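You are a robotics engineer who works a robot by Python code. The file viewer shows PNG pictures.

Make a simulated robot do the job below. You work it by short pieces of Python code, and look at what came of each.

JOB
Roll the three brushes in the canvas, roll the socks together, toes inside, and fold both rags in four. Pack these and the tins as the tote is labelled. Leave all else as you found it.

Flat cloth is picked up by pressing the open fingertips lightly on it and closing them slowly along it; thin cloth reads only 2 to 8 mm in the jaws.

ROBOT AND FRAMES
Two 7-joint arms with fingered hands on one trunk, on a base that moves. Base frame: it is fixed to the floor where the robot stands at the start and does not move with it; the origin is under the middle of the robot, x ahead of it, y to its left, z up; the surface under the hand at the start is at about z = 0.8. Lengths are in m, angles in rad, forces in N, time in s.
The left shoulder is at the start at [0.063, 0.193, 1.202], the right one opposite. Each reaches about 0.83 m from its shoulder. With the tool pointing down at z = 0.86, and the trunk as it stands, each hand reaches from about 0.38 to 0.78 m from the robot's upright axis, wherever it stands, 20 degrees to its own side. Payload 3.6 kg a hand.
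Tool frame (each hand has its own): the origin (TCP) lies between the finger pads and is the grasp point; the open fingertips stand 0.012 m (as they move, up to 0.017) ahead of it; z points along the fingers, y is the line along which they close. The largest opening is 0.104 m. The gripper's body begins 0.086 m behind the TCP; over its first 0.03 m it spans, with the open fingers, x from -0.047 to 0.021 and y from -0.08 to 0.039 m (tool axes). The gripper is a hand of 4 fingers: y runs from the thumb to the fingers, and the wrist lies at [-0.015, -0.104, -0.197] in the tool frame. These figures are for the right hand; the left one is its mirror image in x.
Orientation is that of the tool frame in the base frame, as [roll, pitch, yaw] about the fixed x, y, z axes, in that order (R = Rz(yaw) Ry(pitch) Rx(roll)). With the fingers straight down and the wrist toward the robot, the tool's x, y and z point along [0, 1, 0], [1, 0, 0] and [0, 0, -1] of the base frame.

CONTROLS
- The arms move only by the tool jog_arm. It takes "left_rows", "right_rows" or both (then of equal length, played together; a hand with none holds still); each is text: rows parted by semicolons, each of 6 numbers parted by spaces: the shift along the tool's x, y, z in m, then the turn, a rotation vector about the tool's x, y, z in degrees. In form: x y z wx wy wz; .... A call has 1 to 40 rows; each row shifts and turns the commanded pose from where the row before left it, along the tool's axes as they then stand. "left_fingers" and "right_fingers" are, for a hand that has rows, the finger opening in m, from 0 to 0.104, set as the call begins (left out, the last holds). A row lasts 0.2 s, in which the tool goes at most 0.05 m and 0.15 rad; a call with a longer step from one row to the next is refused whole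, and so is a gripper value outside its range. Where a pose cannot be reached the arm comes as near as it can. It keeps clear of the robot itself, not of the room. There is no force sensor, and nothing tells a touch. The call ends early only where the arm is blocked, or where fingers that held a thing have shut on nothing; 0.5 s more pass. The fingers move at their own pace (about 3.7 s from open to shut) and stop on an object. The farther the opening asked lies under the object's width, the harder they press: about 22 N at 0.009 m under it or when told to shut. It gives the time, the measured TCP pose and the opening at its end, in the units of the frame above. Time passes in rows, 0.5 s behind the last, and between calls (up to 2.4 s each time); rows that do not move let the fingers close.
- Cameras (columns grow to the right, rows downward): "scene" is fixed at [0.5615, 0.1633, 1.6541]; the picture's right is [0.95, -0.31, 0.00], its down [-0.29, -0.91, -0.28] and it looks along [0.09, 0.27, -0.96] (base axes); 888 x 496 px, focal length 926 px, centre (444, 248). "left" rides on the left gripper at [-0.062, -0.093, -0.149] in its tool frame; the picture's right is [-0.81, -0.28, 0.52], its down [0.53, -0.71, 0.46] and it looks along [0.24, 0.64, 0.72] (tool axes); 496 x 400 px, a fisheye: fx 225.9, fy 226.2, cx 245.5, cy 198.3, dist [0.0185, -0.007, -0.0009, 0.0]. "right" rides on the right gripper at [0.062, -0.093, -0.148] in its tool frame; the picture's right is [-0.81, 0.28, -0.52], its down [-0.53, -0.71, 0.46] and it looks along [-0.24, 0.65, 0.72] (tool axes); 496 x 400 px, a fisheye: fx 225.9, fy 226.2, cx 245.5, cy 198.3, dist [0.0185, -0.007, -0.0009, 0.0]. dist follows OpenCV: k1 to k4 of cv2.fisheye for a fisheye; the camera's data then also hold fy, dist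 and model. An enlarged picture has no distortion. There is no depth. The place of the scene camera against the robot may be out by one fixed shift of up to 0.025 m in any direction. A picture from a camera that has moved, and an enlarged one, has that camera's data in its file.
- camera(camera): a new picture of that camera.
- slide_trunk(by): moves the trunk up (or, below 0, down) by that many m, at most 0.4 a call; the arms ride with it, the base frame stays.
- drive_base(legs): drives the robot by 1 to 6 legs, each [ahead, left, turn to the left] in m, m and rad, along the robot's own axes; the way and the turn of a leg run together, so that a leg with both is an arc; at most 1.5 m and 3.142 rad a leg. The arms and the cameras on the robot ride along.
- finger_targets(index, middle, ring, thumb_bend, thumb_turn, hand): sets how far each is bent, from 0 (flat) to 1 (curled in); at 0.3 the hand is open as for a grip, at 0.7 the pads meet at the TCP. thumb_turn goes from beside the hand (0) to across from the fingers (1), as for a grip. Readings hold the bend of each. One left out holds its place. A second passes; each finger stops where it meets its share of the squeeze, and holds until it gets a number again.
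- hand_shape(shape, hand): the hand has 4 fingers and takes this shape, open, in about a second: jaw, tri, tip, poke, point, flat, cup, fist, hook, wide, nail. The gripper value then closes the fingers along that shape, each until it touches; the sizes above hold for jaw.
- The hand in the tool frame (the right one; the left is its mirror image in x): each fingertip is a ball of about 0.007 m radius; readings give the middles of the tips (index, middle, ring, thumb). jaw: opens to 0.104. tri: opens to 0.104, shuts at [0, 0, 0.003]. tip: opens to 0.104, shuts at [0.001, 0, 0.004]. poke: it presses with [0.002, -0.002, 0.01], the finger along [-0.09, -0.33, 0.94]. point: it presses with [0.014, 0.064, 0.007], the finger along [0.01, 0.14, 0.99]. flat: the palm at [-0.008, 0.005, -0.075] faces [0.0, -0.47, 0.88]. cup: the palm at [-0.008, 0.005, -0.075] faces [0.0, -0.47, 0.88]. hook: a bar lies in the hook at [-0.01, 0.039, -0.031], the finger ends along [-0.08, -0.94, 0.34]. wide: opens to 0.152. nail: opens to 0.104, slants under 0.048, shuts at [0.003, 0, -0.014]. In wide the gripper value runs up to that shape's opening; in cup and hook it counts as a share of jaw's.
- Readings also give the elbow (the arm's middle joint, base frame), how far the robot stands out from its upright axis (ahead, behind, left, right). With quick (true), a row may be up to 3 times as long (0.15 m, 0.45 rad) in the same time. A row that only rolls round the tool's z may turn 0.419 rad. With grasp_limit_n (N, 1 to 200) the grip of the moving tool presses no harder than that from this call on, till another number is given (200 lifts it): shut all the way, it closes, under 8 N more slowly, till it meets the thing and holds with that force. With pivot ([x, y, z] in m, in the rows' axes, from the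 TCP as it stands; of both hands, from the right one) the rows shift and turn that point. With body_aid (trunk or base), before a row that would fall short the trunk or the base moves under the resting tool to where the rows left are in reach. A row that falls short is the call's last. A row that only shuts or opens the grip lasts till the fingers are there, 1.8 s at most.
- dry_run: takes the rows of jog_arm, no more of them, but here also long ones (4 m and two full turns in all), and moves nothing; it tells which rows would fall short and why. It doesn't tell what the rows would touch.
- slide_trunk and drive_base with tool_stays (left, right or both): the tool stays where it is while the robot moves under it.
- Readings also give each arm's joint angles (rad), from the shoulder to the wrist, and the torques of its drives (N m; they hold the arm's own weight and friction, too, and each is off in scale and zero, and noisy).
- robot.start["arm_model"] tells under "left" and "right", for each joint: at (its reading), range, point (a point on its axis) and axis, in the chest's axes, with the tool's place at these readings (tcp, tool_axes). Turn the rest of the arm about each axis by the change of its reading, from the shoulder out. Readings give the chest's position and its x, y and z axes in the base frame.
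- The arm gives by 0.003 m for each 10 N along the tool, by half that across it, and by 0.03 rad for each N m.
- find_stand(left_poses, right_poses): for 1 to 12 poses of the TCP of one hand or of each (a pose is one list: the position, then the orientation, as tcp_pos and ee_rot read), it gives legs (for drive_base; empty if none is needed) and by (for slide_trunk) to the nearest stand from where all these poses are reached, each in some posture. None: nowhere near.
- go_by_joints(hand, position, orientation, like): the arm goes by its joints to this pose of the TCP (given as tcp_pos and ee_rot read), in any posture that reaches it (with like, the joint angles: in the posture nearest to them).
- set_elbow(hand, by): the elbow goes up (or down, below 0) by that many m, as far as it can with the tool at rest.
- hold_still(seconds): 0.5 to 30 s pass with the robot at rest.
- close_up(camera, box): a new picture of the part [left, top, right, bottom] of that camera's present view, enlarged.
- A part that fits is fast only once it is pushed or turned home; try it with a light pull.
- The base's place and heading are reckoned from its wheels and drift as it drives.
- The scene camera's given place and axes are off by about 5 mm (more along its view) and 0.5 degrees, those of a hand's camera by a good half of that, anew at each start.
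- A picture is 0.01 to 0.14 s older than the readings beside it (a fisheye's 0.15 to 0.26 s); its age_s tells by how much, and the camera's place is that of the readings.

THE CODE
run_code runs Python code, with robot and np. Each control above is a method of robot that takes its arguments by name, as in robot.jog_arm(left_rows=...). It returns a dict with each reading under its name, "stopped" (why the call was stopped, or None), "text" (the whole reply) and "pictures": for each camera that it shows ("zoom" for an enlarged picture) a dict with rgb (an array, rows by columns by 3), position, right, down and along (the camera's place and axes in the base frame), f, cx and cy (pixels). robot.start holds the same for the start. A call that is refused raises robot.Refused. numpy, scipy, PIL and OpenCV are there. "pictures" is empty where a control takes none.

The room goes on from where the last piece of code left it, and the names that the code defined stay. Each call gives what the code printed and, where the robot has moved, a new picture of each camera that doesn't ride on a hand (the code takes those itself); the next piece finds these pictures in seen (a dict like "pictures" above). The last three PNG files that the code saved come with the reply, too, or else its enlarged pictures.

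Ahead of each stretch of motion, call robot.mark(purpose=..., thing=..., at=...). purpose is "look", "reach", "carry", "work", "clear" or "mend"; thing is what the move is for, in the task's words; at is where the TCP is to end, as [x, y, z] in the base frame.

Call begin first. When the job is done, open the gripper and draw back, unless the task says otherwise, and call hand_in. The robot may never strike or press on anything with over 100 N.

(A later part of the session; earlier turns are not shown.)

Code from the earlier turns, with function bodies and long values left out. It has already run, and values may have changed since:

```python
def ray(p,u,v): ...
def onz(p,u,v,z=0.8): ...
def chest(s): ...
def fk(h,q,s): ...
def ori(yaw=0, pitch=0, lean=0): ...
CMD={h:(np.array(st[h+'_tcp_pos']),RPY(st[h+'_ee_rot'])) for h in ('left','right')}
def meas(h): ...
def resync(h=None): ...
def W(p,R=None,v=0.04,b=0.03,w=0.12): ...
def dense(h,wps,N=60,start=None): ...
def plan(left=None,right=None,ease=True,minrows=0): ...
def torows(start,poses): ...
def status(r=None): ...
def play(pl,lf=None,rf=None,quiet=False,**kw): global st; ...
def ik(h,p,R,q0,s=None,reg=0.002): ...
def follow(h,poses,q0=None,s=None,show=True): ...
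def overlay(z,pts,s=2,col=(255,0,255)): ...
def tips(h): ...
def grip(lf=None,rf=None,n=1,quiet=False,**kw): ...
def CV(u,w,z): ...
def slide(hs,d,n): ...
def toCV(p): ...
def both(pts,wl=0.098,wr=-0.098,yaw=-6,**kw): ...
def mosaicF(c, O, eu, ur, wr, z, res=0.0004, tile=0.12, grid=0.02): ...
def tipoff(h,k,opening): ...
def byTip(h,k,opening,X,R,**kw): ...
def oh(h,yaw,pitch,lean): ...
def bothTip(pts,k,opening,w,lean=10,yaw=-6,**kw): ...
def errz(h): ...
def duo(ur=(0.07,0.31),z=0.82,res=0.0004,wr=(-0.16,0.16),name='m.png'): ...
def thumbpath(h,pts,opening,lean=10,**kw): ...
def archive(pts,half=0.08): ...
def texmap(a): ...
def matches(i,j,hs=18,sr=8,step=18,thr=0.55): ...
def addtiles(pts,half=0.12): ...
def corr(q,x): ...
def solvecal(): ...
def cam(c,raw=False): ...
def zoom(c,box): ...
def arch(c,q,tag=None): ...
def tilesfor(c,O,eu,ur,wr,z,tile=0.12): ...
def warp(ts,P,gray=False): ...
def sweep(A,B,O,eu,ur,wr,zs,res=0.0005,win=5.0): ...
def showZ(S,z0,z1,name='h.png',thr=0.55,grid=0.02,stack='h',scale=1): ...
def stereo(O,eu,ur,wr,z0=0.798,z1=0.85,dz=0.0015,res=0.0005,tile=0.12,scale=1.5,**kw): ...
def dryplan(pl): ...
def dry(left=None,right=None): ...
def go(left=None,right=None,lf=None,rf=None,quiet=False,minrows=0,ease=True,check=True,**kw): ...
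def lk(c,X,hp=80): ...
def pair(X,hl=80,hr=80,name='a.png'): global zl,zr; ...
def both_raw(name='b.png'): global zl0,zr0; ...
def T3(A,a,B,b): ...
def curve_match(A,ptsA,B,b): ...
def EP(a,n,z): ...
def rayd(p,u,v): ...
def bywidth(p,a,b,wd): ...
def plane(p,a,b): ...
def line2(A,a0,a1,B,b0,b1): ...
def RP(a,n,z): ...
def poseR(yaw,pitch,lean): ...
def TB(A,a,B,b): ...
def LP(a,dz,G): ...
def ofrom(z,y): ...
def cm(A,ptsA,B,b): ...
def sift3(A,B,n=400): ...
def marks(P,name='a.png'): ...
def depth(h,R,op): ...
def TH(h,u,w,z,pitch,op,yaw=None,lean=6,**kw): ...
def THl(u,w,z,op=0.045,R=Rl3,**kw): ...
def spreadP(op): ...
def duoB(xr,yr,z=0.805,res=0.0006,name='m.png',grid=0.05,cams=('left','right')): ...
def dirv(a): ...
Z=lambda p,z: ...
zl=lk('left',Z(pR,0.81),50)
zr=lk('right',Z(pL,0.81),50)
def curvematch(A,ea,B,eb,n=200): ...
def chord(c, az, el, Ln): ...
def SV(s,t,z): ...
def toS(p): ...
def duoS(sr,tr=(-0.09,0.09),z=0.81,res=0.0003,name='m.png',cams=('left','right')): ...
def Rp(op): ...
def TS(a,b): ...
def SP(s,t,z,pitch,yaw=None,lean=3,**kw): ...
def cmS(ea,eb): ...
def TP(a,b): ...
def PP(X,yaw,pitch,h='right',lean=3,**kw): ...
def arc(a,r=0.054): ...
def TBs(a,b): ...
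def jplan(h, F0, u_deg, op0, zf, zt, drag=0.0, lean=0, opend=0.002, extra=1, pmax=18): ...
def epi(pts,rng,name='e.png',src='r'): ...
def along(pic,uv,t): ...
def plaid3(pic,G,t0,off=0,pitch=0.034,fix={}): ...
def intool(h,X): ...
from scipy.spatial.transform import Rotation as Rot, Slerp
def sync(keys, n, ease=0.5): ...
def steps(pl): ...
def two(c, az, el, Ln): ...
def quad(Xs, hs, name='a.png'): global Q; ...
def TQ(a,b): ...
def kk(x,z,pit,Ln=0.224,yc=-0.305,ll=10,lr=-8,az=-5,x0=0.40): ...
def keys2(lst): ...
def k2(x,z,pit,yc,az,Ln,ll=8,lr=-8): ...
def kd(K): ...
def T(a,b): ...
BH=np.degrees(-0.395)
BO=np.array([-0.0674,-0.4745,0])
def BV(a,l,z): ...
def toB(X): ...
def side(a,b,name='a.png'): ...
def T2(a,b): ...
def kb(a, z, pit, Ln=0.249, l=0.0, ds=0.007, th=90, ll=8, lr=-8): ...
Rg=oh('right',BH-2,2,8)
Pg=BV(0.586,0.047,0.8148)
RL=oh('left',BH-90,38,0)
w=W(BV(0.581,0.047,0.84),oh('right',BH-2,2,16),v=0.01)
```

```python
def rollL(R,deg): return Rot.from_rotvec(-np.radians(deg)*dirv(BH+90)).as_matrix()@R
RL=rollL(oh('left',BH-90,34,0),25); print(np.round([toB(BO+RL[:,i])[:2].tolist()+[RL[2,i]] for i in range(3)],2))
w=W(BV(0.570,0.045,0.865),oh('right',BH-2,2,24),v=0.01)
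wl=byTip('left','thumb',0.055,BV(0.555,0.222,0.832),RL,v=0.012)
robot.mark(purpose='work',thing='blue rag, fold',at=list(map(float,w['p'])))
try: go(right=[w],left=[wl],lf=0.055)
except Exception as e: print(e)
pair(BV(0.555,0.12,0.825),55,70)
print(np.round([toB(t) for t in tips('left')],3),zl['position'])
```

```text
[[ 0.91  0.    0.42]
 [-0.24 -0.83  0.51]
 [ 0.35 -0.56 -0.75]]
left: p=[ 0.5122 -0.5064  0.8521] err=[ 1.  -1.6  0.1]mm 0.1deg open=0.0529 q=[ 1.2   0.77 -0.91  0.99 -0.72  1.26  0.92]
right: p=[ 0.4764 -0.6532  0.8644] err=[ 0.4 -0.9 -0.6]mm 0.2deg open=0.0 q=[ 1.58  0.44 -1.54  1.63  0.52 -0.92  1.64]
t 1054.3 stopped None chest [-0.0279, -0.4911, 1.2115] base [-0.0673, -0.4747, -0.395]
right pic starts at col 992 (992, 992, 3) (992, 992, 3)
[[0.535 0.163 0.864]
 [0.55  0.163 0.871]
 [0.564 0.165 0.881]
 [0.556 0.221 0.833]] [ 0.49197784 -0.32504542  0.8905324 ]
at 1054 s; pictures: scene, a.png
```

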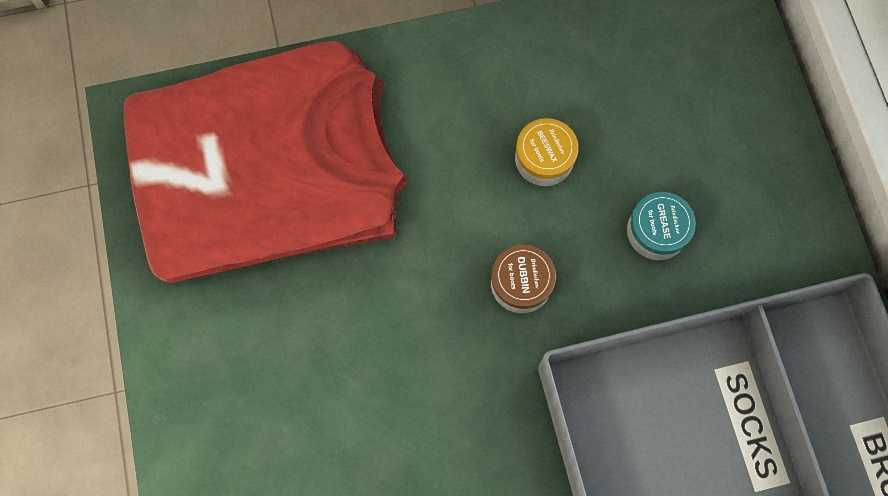

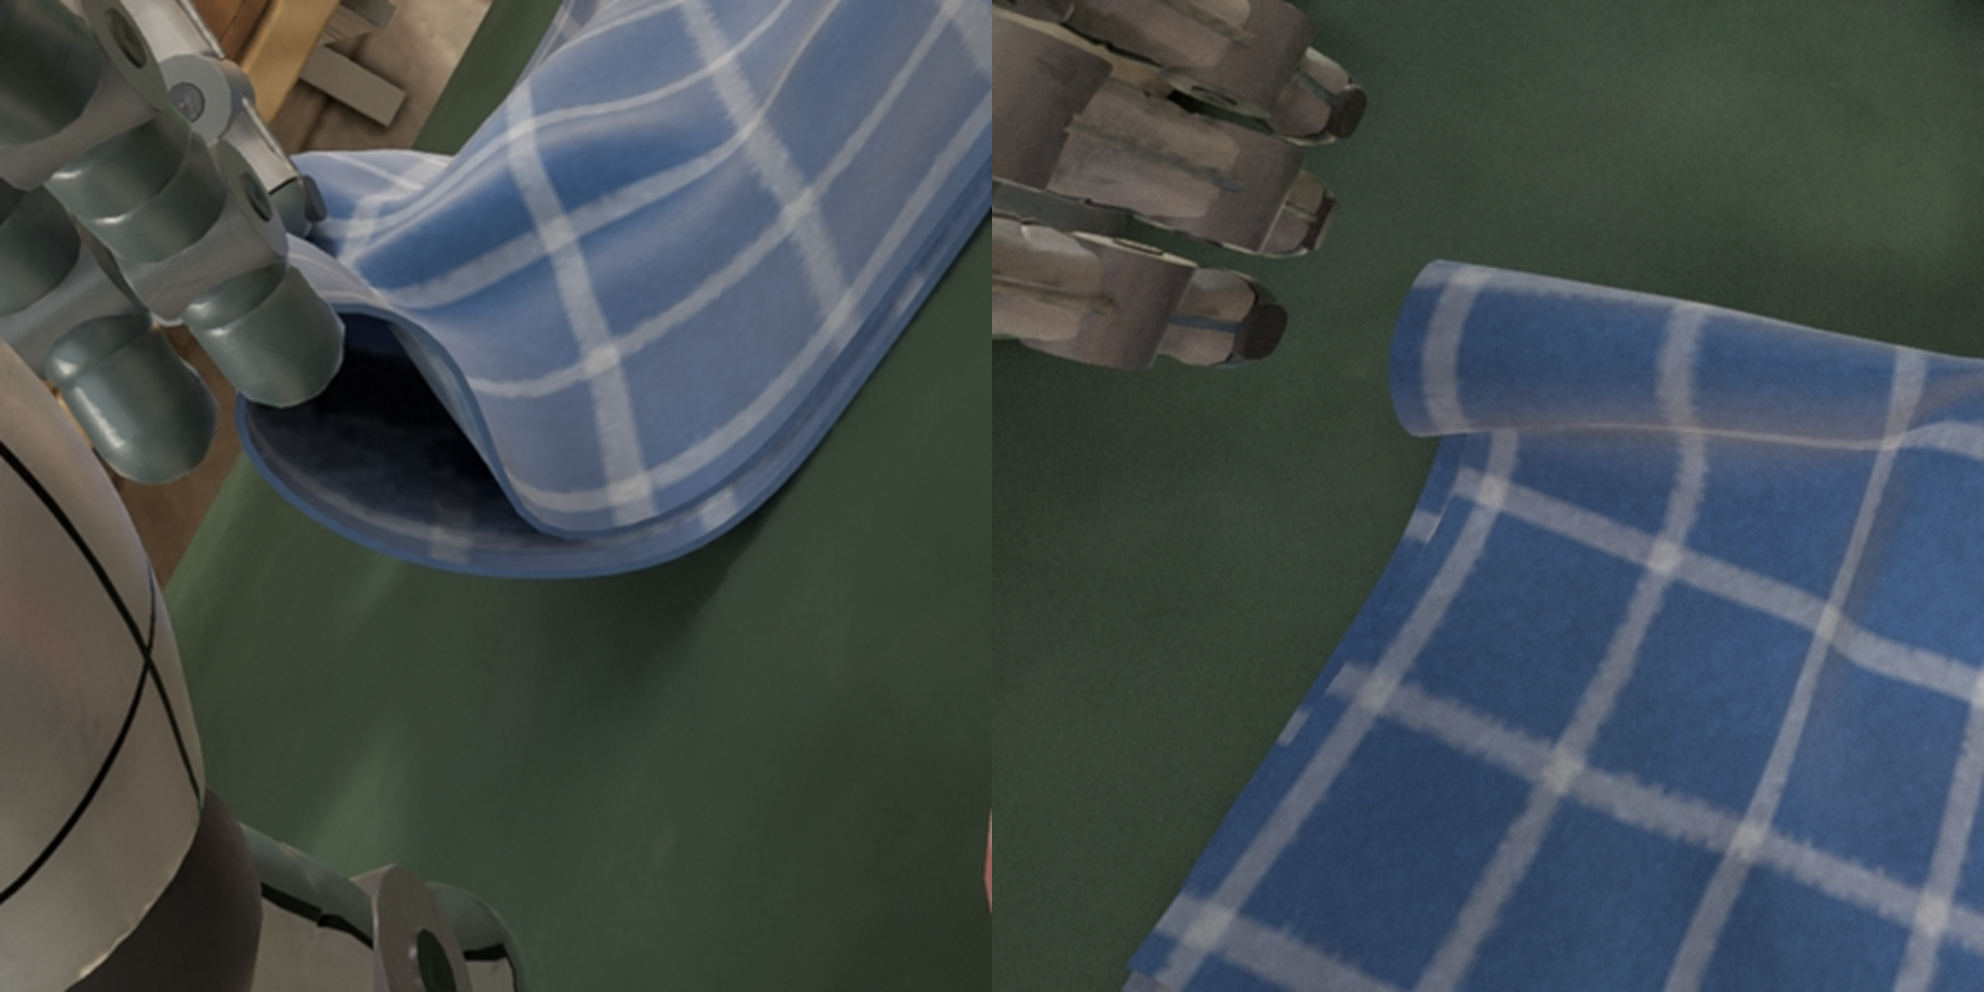

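```python
def onl(pic,uv,l):
    d=ray(pic,uv[0]/2,uv[1]/2); n=dirv(BH+90); t=(l-(pic['position']-BO)@n)/(d@n); return toB(pic['position']+t*d)
print(toB(TBs((628,490),(1490,492))[0]),toB(TBs((600,360),(1663,555))[0]))
for uv in [(850,405),(770,500),(700,550),(630,575),(550,580),(460,570),(350,535),(280,490),(238,420),(350,312),(420,325),(470,380),(510,480),(570,540)]: print(uv,onl(zl,uv,0.142))
```

```text
[0.541  0.1347 0.8123] [0.5388 0.1003 0.8147]
(850, 405) [0.5148 0.142  0.7985]
(770, 500) [0.5302 0.142  0.7994]
(700, 550) [0.5404 0.142  0.8028]
(630, 575) [0.5478 0.142  0.8083]
(550, 580) [0.5536 0.142  0.8163]
(460, 570) [0.5582 0.142  0.8267]
(350, 535) [0.5611 0.142  0.8409]
(280, 490) [0.5602 0.142  0.8515]
(238, 420) [0.5545 0.142  0.8606]
(350, 312) [0.5351 0.142  0.8559]
(420, 325) [0.5323 0.142  0.8478]
(470, 380) [0.5354 0.142  0.839 ]
(510, 480) [0.5443 0.142  0.8279]
(570, 540) [0.5475 0.142  0.8172]
at 1054 s; pictures: none, as the robot has not moved
```

```python
X=BV(0.552,0.120,0.824)
def dB(a,l,z): return BV(a,l,z)-BV(0,0,0)
for yw,pt,ln in ((-150,8,-40),(-142,10,-42)):
    R=oh('left',BH+yw,pt,ln)
    ws=[PP(X+dB(-0.002,0.06,0.012),BH+yw+12,pt+6,'left',ln+3,v=0.015),PP(X+dB(-0.002,0.03,0.002),BH+yw,pt,'left',ln,v=0.012),PP(X,BH+yw,pt,'left',ln,v=0.012)]
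    pl=plan(ws,None,True,0); print(len(pl['left']),dryplan(pl))
    p=ws[-1]['p']; print([toB(p+R@tipoff('left',k,0.04)).round(3).tolist() for k in ('index','middle','ring','thumb')],'cam',(p+R@[-0.062,-0.093,-0.149]).round(3),'wrist',(p+R@[0.015,-0.104,-0.197]).round(3))
p,R=CMD['right']; print([toB(p+R@np.array(v)).round(3).tolist() for v in ([0,-0.008,0.003],[0,-0.035,-0.04],[0,-0.055,-0.08],[0.02,-0.04,-0.09],[0.062,-0.093,-0.148])])
```

```text
11 True
[[0.526, 0.11, 0.824], [0.534, 0.099, 0.834], [0.54, 0.091, 0.848], [0.576, 0.134, 0.821]] cam [ 0.572 -0.419  0.887] wrist [ 0.598 -0.444  0.971]
10 True
[[0.528, 0.106, 0.824], [0.537, 0.097, 0.836], [0.545, 0.091, 0.85], [0.573, 0.137, 0.82]] cam [ 0.549 -0.406  0.879] wrist [ 0.581 -0.423  0.963]
[[0.562, 0.046, 0.862], [0.533, 0.03, 0.9], [0.511, 0.014, 0.936], [0.526, 0.028, 0.954], [0.471, 0.045, 1.022]]
at 1054 s; pictures: scene
```

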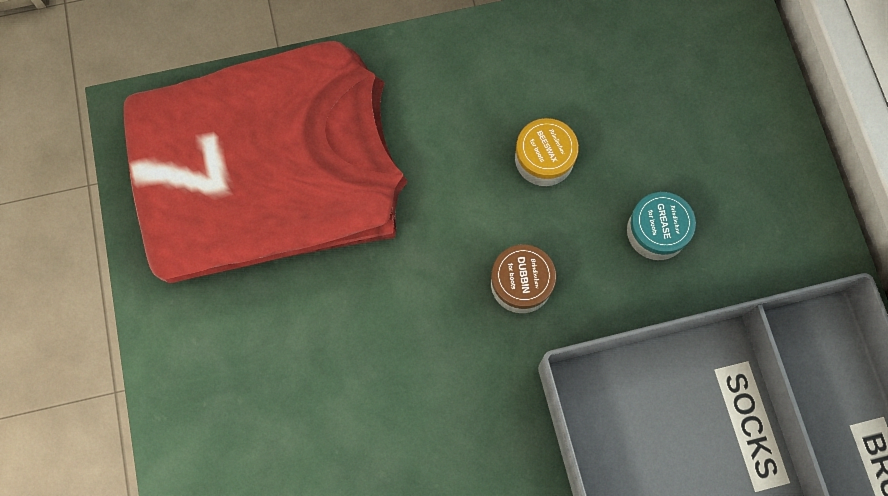

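```python
yw,pt,ln=-154,8,-36
X=BV(0.545,0.119,0.824)
ws=[PP(X+dB(-0.002,0.065,0.012),BH+yw+10,pt+5,'left',ln+2,v=0.015),PP(X+dB(-0.003,0.035,0.002),BH+yw,pt,'left',ln,v=0.012),PP(X,BH+yw,pt,'left',ln,v=0.012)]
robot.mark(purpose='reach',thing='blue rag, end of the strip',at=list(map(float,ws[-1]['p'])))
try: go(left=ws,lf=0.05)
except Exception as e: print(e)
pair(BV(0.55,0.12,0.83),70,70)
print(np.round([toB(t) for t in tips('left')],3),zl['position'])
```

```text
left: p=[ 0.4829 -0.5733  0.8263] err=[ 1.2 -1.  -0.5]mm 0.1deg open=0.0504 q=[ 1.56  0.28 -1.18  0.34 -1.11  1.76  0.26]
right: p=[ 0.4765 -0.653   0.8644] err=[ 0.5 -0.7 -0.6]mm 0.2deg open=0.0 q=[ 1.59  0.45 -1.54  1.63  0.53 -0.93  1.64]
t 1057.4 stopped None chest [-0.0276, -0.4909, 1.2106] base [-0.0673, -0.4746, -0.395]
right pic starts at col 992 (992, 992, 3) (992, 992, 3)
[[0.516 0.109 0.824]
 [0.522 0.096 0.833]
 [0.528 0.087 0.847]
 [0.576 0.133 0.819]] [ 0.57706812 -0.42936337  0.8961395 ]
at 1058 s; pictures: scene, a.png
```

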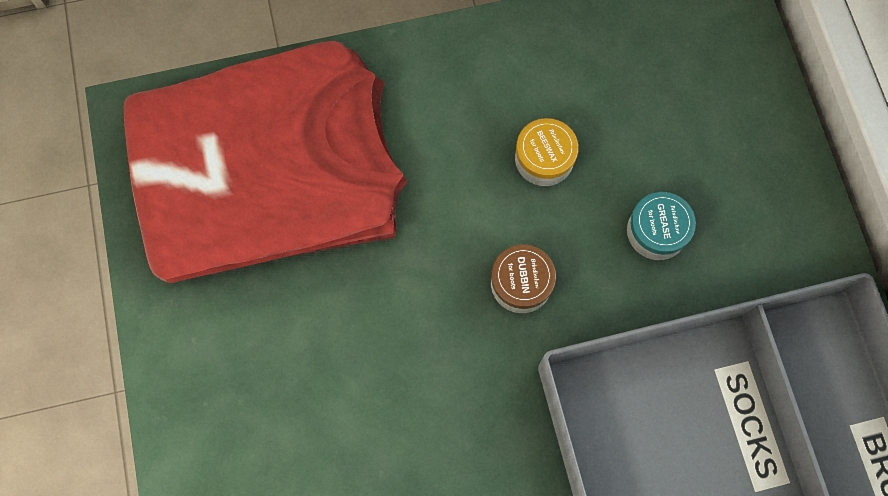

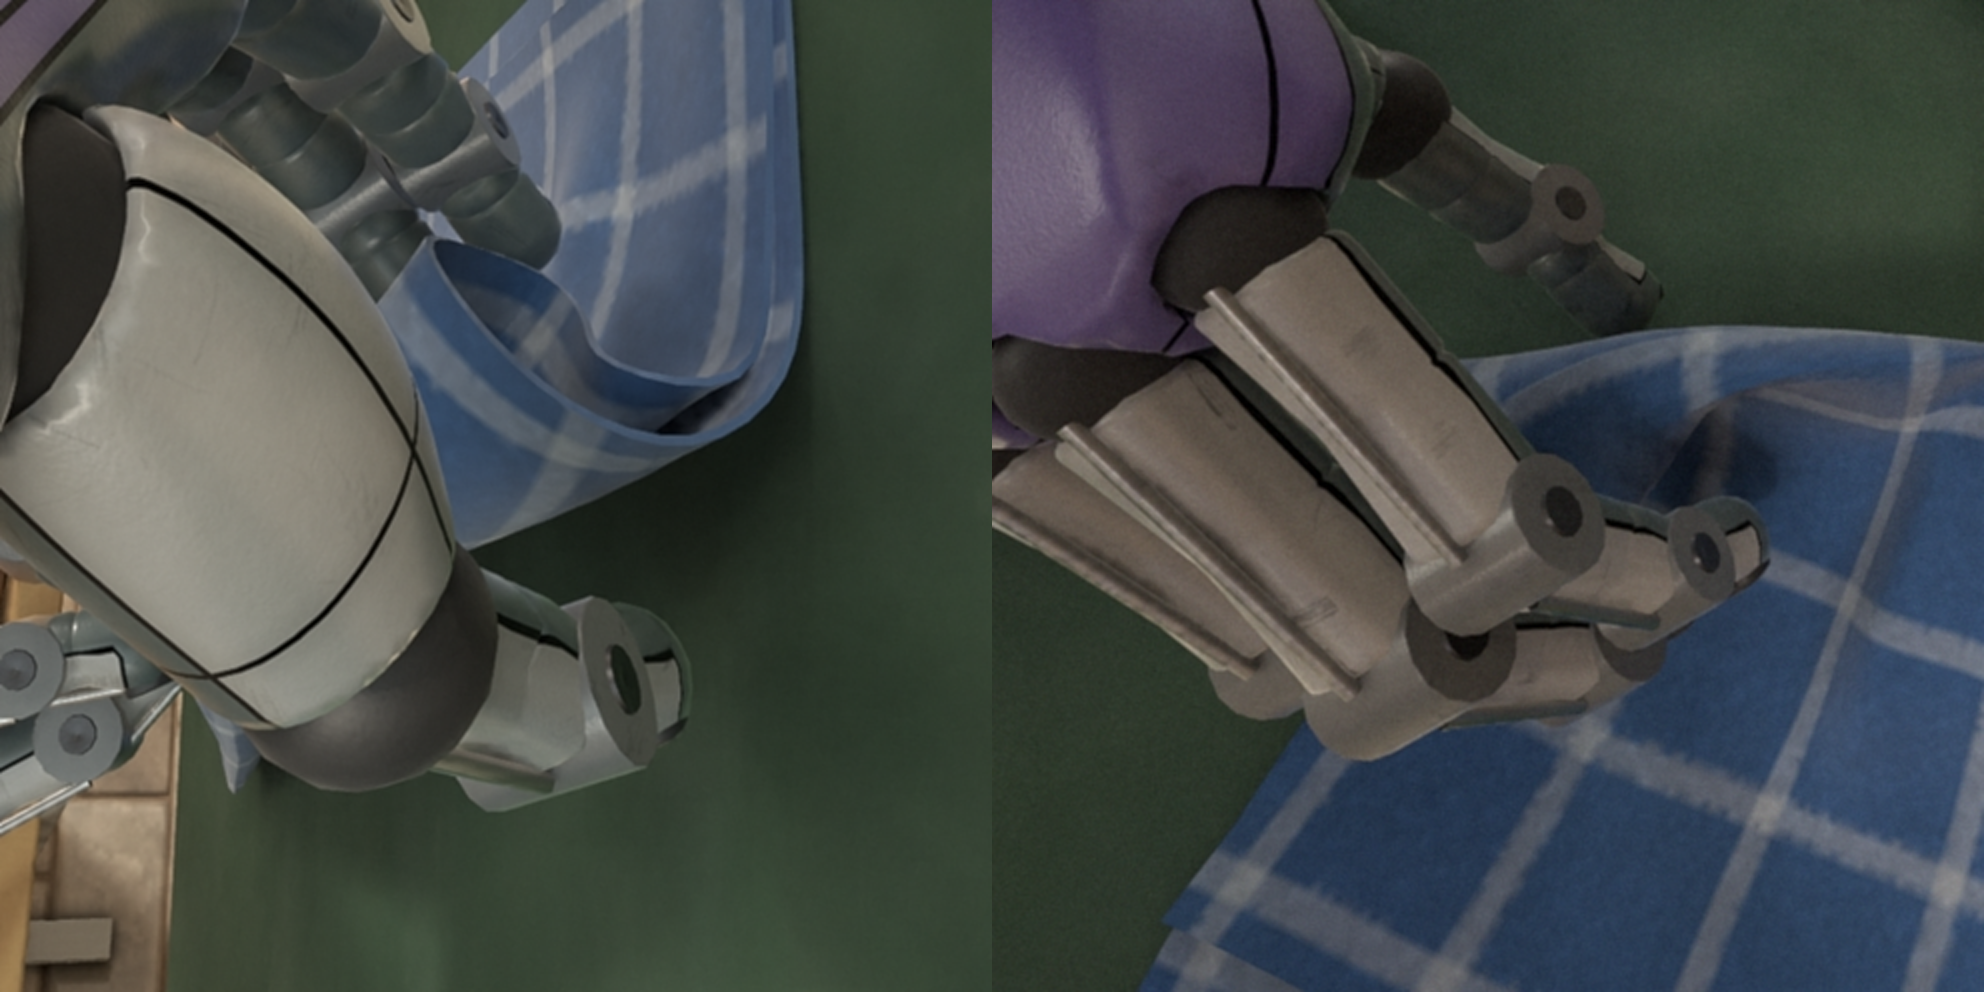

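```python
X2=BV(0.550,0.120,0.8185)
pl=sync({'left':[PP(X2,BH-150,10,'left',-34)]},9,ease=0.2); pl['left']+=[pl['left'][-1]]
robot.mark(purpose='work',thing='blue rag, end of the strip',at=list(map(float,pl['left'][-1][0])))
if dryplan(pl): play(pl,lf=0.0,grasp_limit_n=15)
pair(BV(0.55,0.12,0.83),60,70)
```

```text
left: p=[ 0.4851 -0.5742  0.8228] err=[-1.6 -0.8  1.4]mm 0.9deg open=0.0 q=[ 1.58  0.22 -1.17  0.2  -1.12  1.77  0.24]
right: p=[ 0.4765 -0.6529  0.8642] err=[ 0.5 -0.6 -0.8]mm 0.2deg open=0.0 q=[ 1.58  0.44 -1.54  1.62  0.52 -0.92  1.64]
t 1060.4 stopped None chest [-0.028, -0.4911, 1.2117] base [-0.0673, -0.4747, -0.395]
right pic starts at col 992 (992, 992, 3) (992, 992, 3)
at 1061 s; pictures: scene, a.png
```

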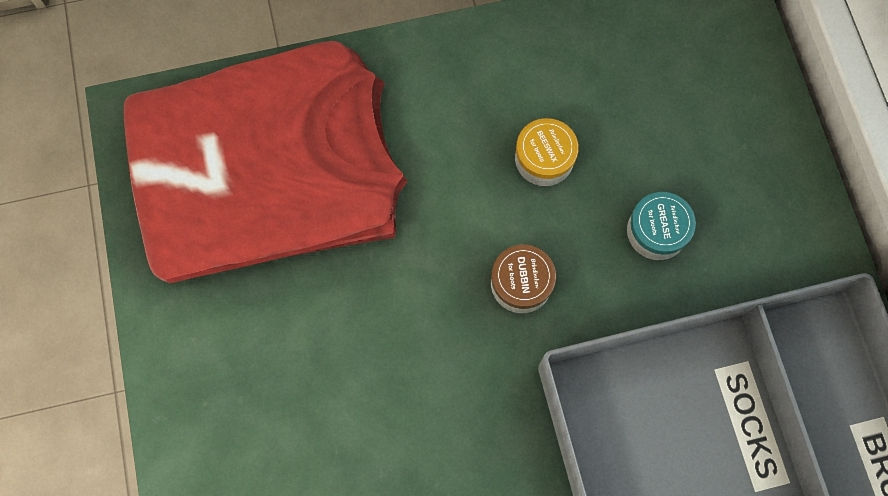

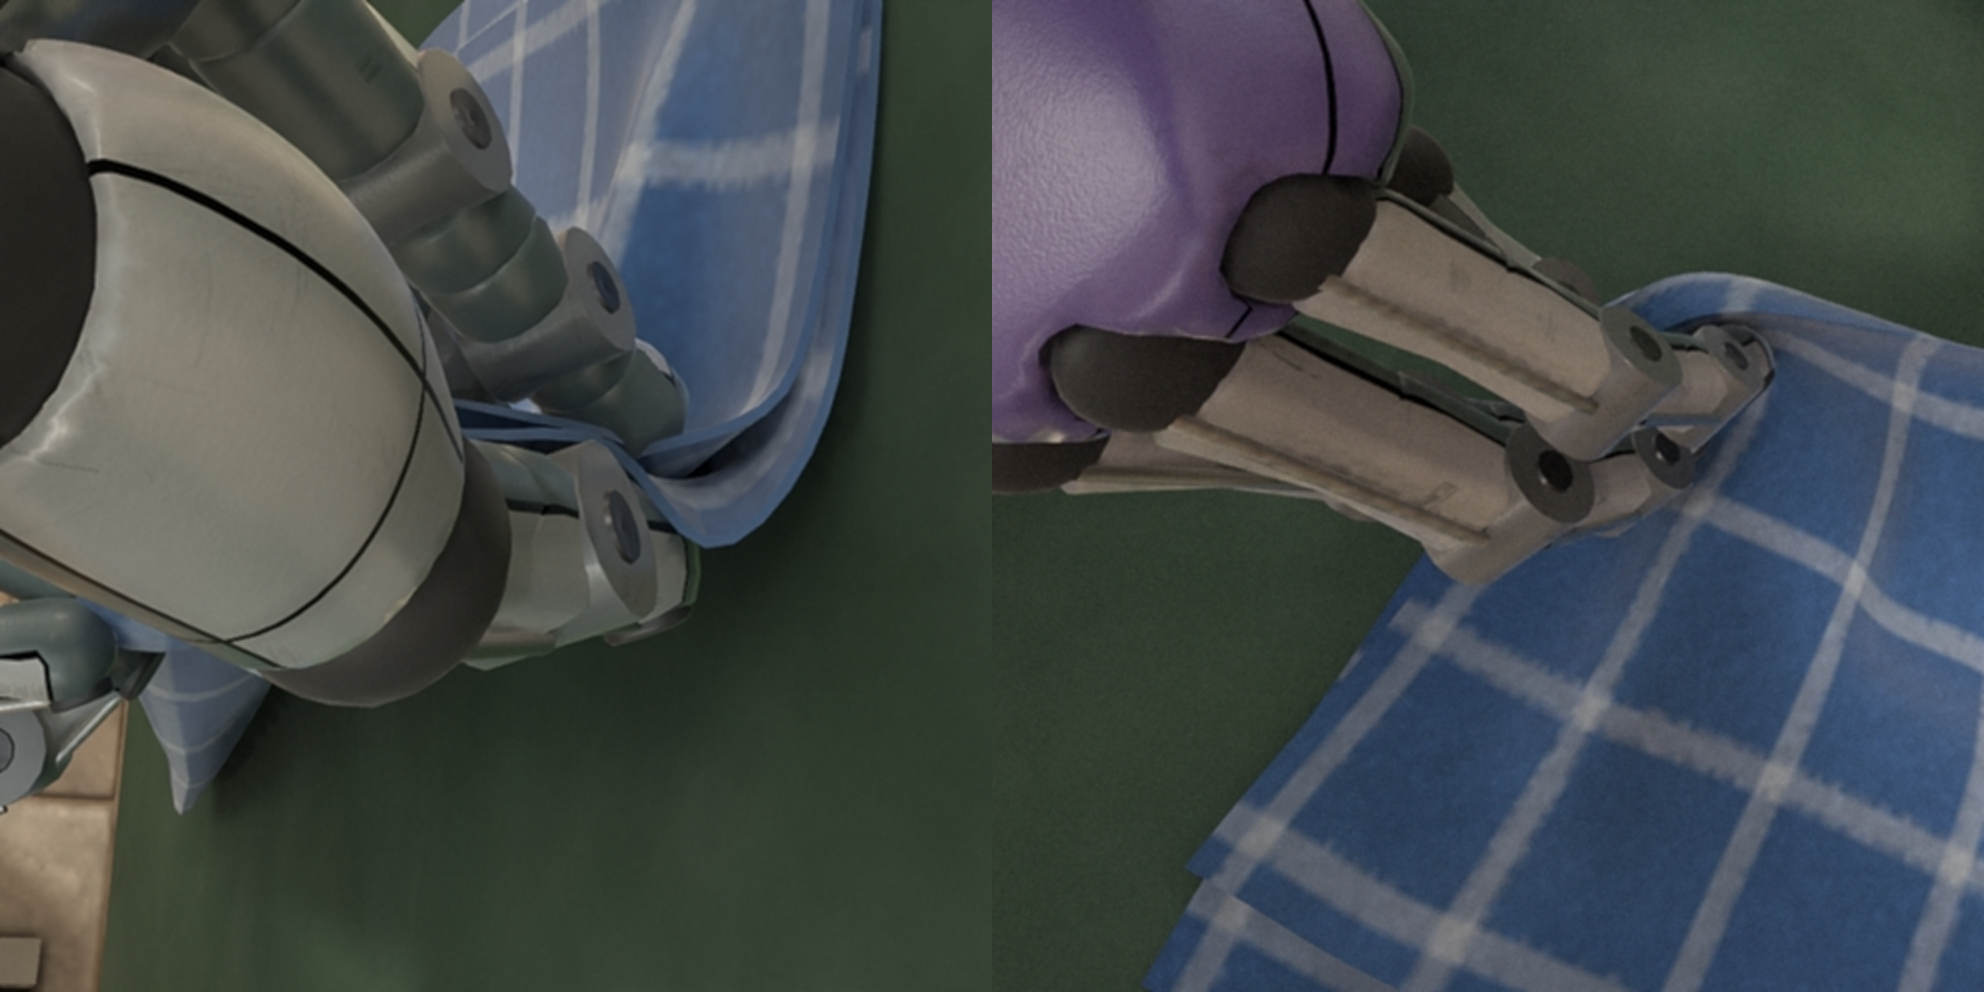

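```python
pl=sync({'left':[PP(BV(0.548,0.121,0.821),BH-122,24,'left',-18),PP(BV(0.546,0.122,0.8205),BH-97,35,'left',-4)],
         'right':[W(BV(0.580,0.046,0.848),oh('right',BH-2,2,19)),W(BV(0.587,0.046,0.828),oh('right',BH-2,2,14))]},11,ease=0.4); steps(pl)
ok=dryplan(pl); print(ok)
if ok:
    robot.mark(purpose='work',thing='blue rag, fold',at=list(map(float,pl['right'][-1][0])))
    try: play(pl,quiet=True)
    except Exception as e: print(e)
    robot.mark(purpose='clear',thing='blue rag, fold',at=list(map(float,BV(0.52,-0.13,0.91))))
    try: grip(rf=0.018,quiet=True)
    except Exception as e: print(e)
    go(right=[W(BV(0.585,0.03,0.875),oh('right',BH,2,12),v=0.02),W(BV(0.53,-0.12,0.91),oh('right',BH+25,5,10))],rf=0.03)
    pair(BV(0.53,0.11,0.815),75,55)
```

```text
left max step 0.0007 max rot 0.118
right max step 0.0045 max rot 0.019
dist [0.09  0.089 0.088 0.087 0.087 0.087 0.087 0.087 0.087 0.088 0.088]
True
left: p=[ 0.4833 -0.5702  0.8247] err=[-1.  -0.1  1.3]mm 0.6deg open=0.0 q=[ 1.35  0.44 -0.93  0.56 -0.88  1.5   1.17]
right: p=[ 0.3758 -0.7899  0.9106] err=[ 0.2 -0.7  0.6]mm 0.3deg open=0.0307 q=[ 1.83  0.96 -1.7   1.9   1.   -0.65  0.81]
t 1068.4 stopped None chest [-0.0277, -0.4911, 1.2108] base [-0.0673, -0.4747, -0.395]
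right pic starts at col 992 (992, 992, 3) (992, 992, 3)
at 1068 s; pictures: scene, a.png
```

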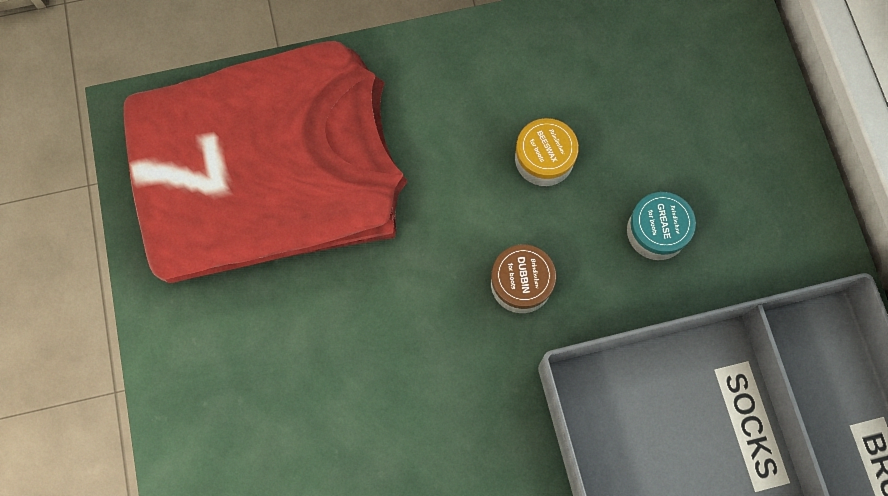

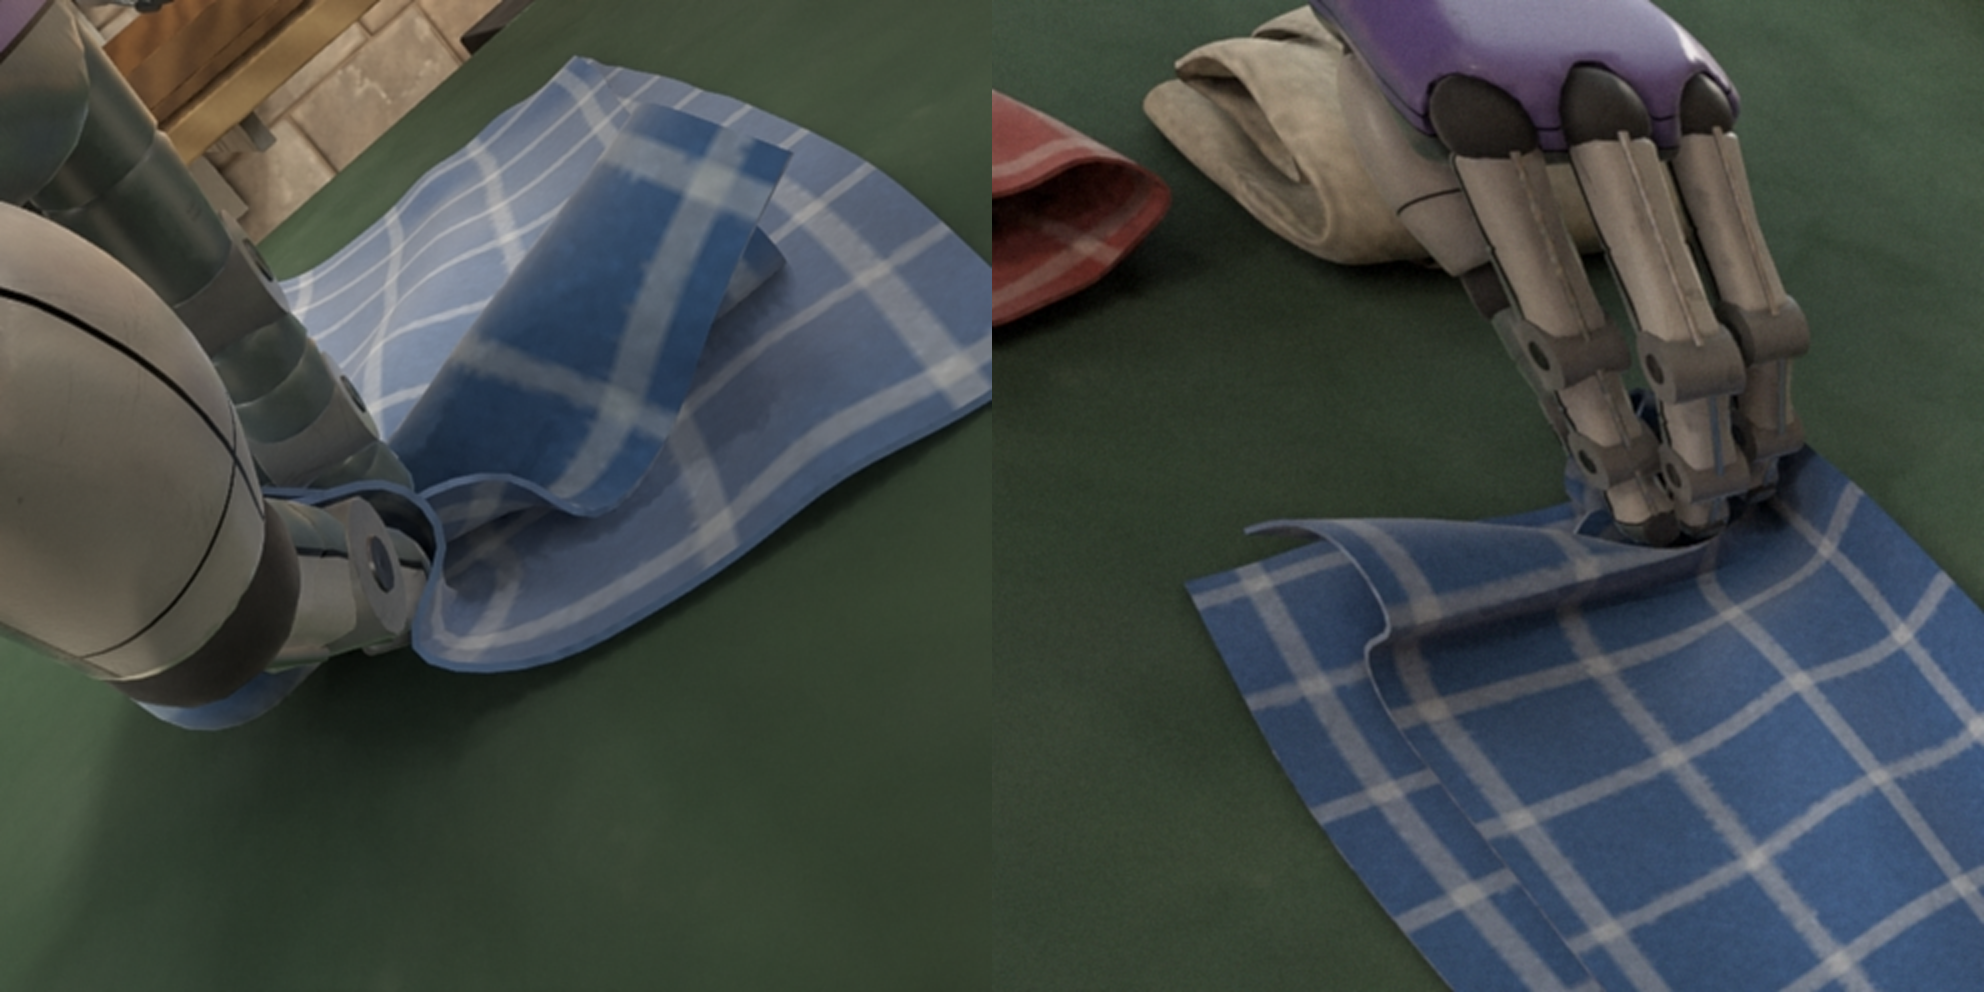

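```python
RL=oh('left',BH-94,37,-2)
T0=CMD['left'][0]+CMD['left'][1]@tipoff('left','thumb',0.003); print(toB(T0))
pl=[]; n=6
for i in range(1,n+1):
    op=min(0.028,0.003+0.0056*i); f=i/n
    w=byTip('left','thumb',op,T0+f*(BV(0.544,0.122,0.8115)-T0),RL); pl.append((w['p'],RL))
robot.mark(purpose='work',thing='blue rag, end of the strip',at=list(map(float,pl[-1][0])))
if dryplan({'left':pl}):
    try: play({'left':pl},lf=0.028)
    except Exception as e: print(e)
pair(BV(0.53,0.11,0.815),75,60)
```

```text
[0.5469 0.1296 0.8157]
left: p=[ 0.4737 -0.5851  0.8277] err=[-1.  -0.2  0.9]mm 0.6deg open=0.0275 q=[ 1.31  0.45 -0.91  0.65 -0.86  1.44  1.24]
right: p=[ 0.376  -0.7898  0.9103] err=[ 0.4 -0.6  0.3]mm 0.3deg open=0.0307 q=[ 1.83  0.96 -1.7   1.9   1.   -0.65  0.81]
t 1070.0 stopped None chest [-0.0277, -0.491, 1.2108] base [-0.0674, -0.4747, -0.395]
right pic starts at col 992 (992, 992, 3) (992, 992, 3)
at 1070 s; pictures: scene, a.png
```

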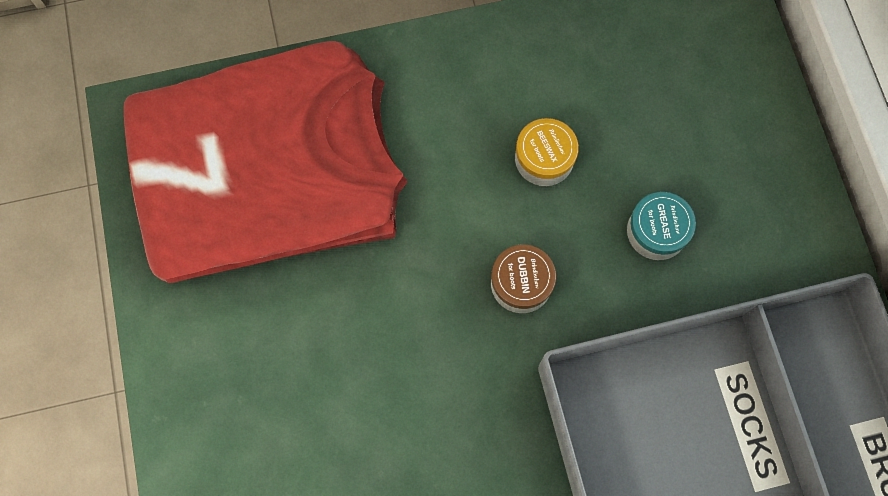

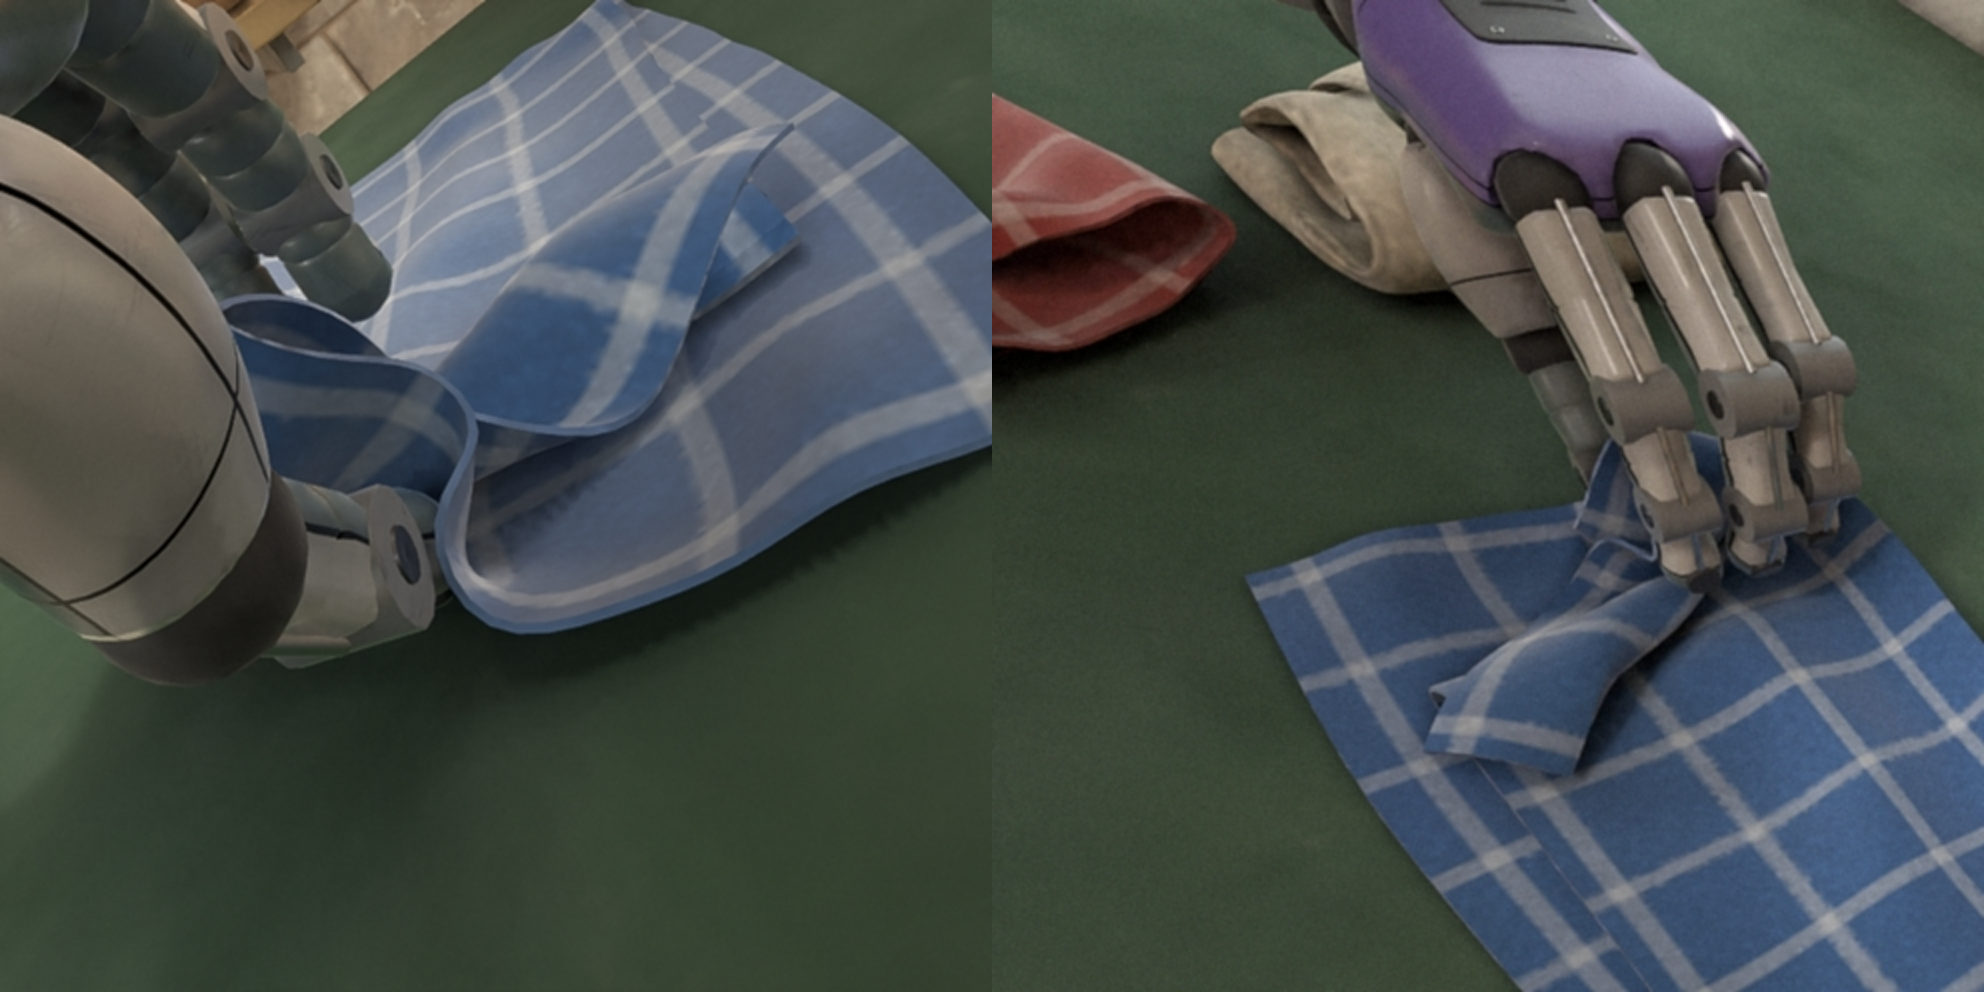

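```python
for nm,a,b in [('corner',(792,125),(1428,750)),('fold2',(800,240),(1432,690)),('s10',(652,295),(1527,635)),('s00',(722,155),(1465,730)),('botcross',(897,262),(1352,668))]:
    X,e=TBs(a,b); print(nm,toB(X),round(max(e)*1000,1))
for nm,uv,z in [('botcorner',(1247,577),0.802),('botnear',(1437,888),0.802),('topnear',(1590,905),0.804),('topnear2',(1510,800),0.804),('fold1',(1575,773),0.822)]: print(nm,toB(onz(zr,(uv[0]-992)/2,uv[1]/2,z)))
pair(BV(0.485,0.085,0.82),40,30)
```

```text
corner [0.4672 0.074  0.8132] 0.5
fold2 [0.4773 0.0965 0.8067] 0.3
s10 [0.4994 0.0991 0.8135] 1.3
s00 [0.4768 0.0745 0.8154] 1.2
botcross [0.4686 0.1123 0.804 ] 0.8
botcorner [0.4624 0.1512 0.802 ]
botnear [0.4549 0.0456 0.802 ]
topnear [0.4761 0.0246 0.804 ]
topnear2 [0.4766 0.06   0.804 ]
fold1 [0.4863 0.0476 0.822 ]
right pic starts at col 992 (992, 992, 3) (992, 992, 3)
at 1070 s; pictures: a.png
```

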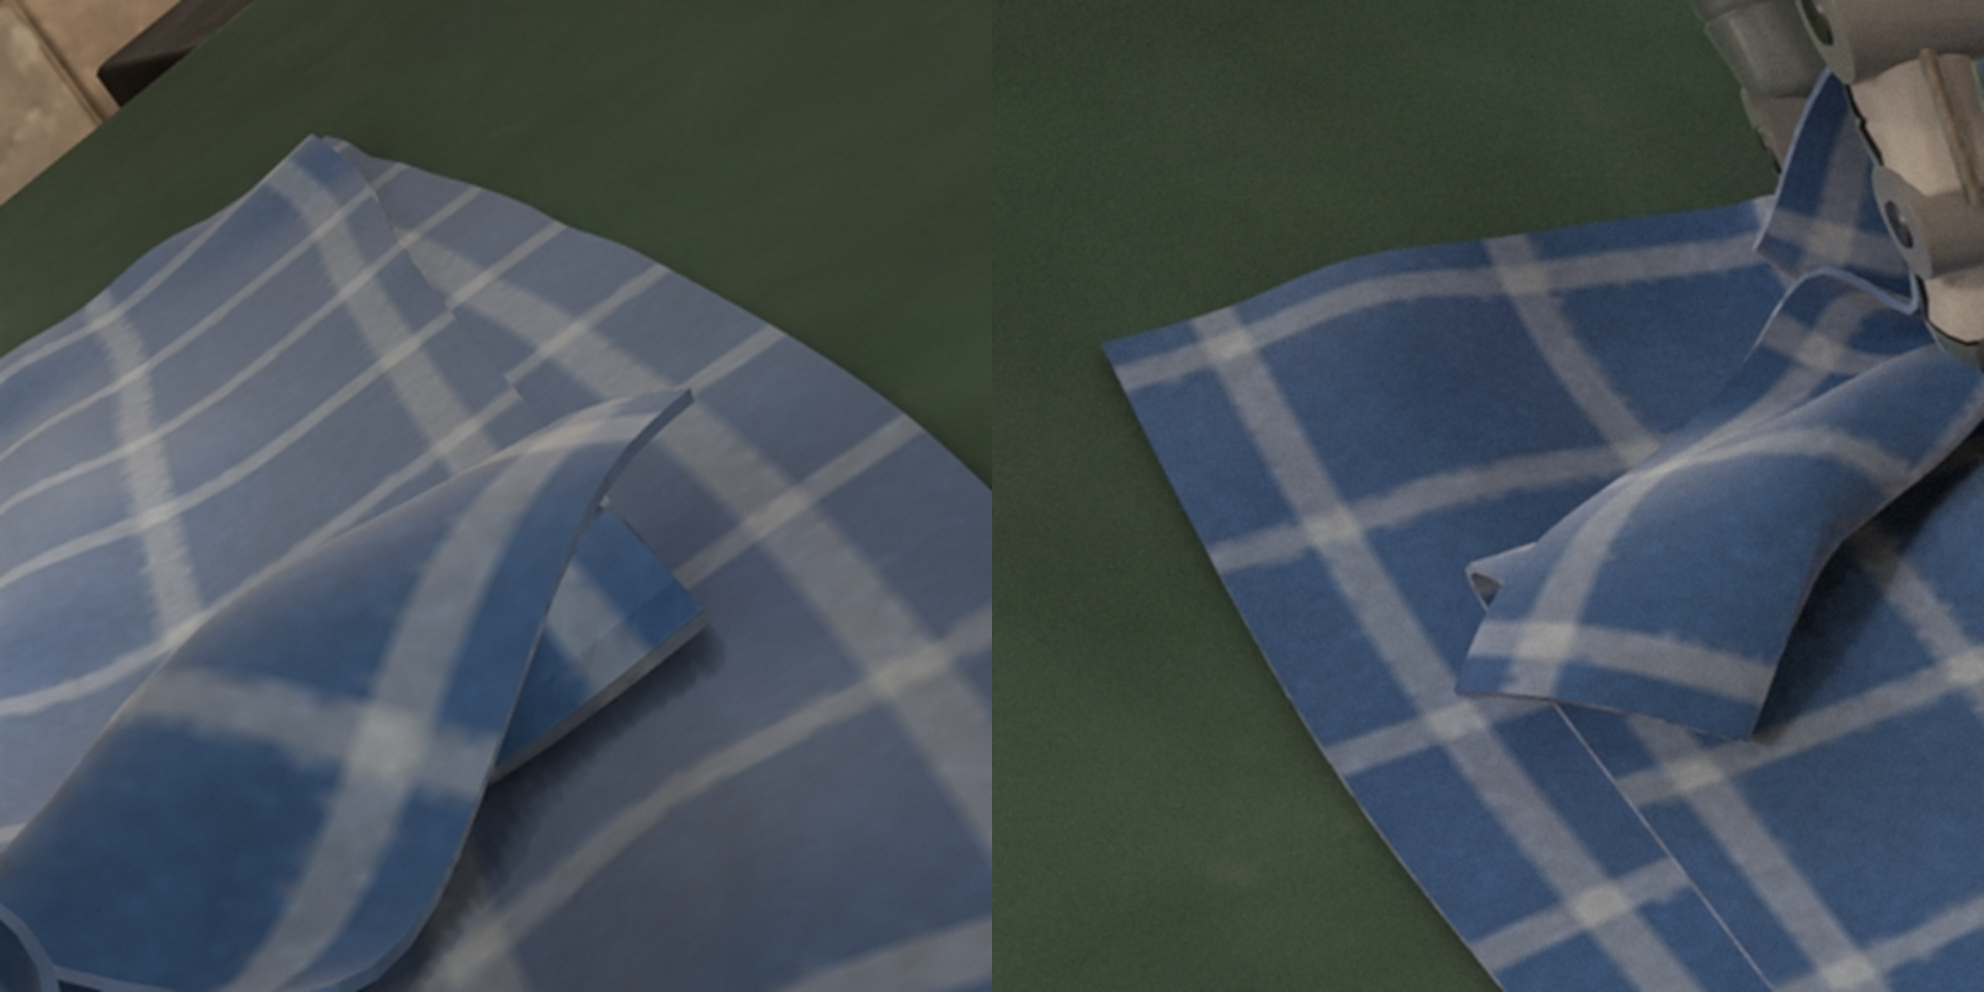

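```python
RR=oh('right',BH+42,30,3)
ws=[byTip('right','thumb',0.024,BV(0.452,0.03,0.84),RR,v=0.03),byTip('right','thumb',0.024,BV(0.455,0.062,0.8118),RR,v=0.012)]
robot.mark(purpose='mend',thing='blue rag, pleated corner',at=list(map(float,ws[-1]['p'])))
try: go(right=ws,rf=0.024)
except Exception as e: print(e)
print(np.round([toB(t) for t in tips('right')],3))
pair(BV(0.475,0.078,0.815),35,45)
```

```text
left: p=[ 0.4738 -0.5851  0.8277] err=[-0.9 -0.2  0.9]mm 0.6deg open=0.0275 q=[ 1.31  0.46 -0.91  0.66 -0.86  1.44  1.24]
right: p=[ 0.3907 -0.588   0.8238] err=[-0.3 -0.6 -0.3]mm 0.1deg open=0.0225 q=[ 1.17  0.58 -1.45  1.88 -0.21 -0.57  1.2 ]
t 1072.8 stopped None chest [-0.0276, -0.4912, 1.2103] base [-0.0673, -0.4747, -0.395]
[[0.476 0.089 0.83 ]
 [0.488 0.076 0.829]
 [0.499 0.063 0.833]
 [0.454 0.061 0.812]]
right pic starts at col 992 (992, 992, 3) (992, 992, 3)
at 1073 s; pictures: scene, a.png
```

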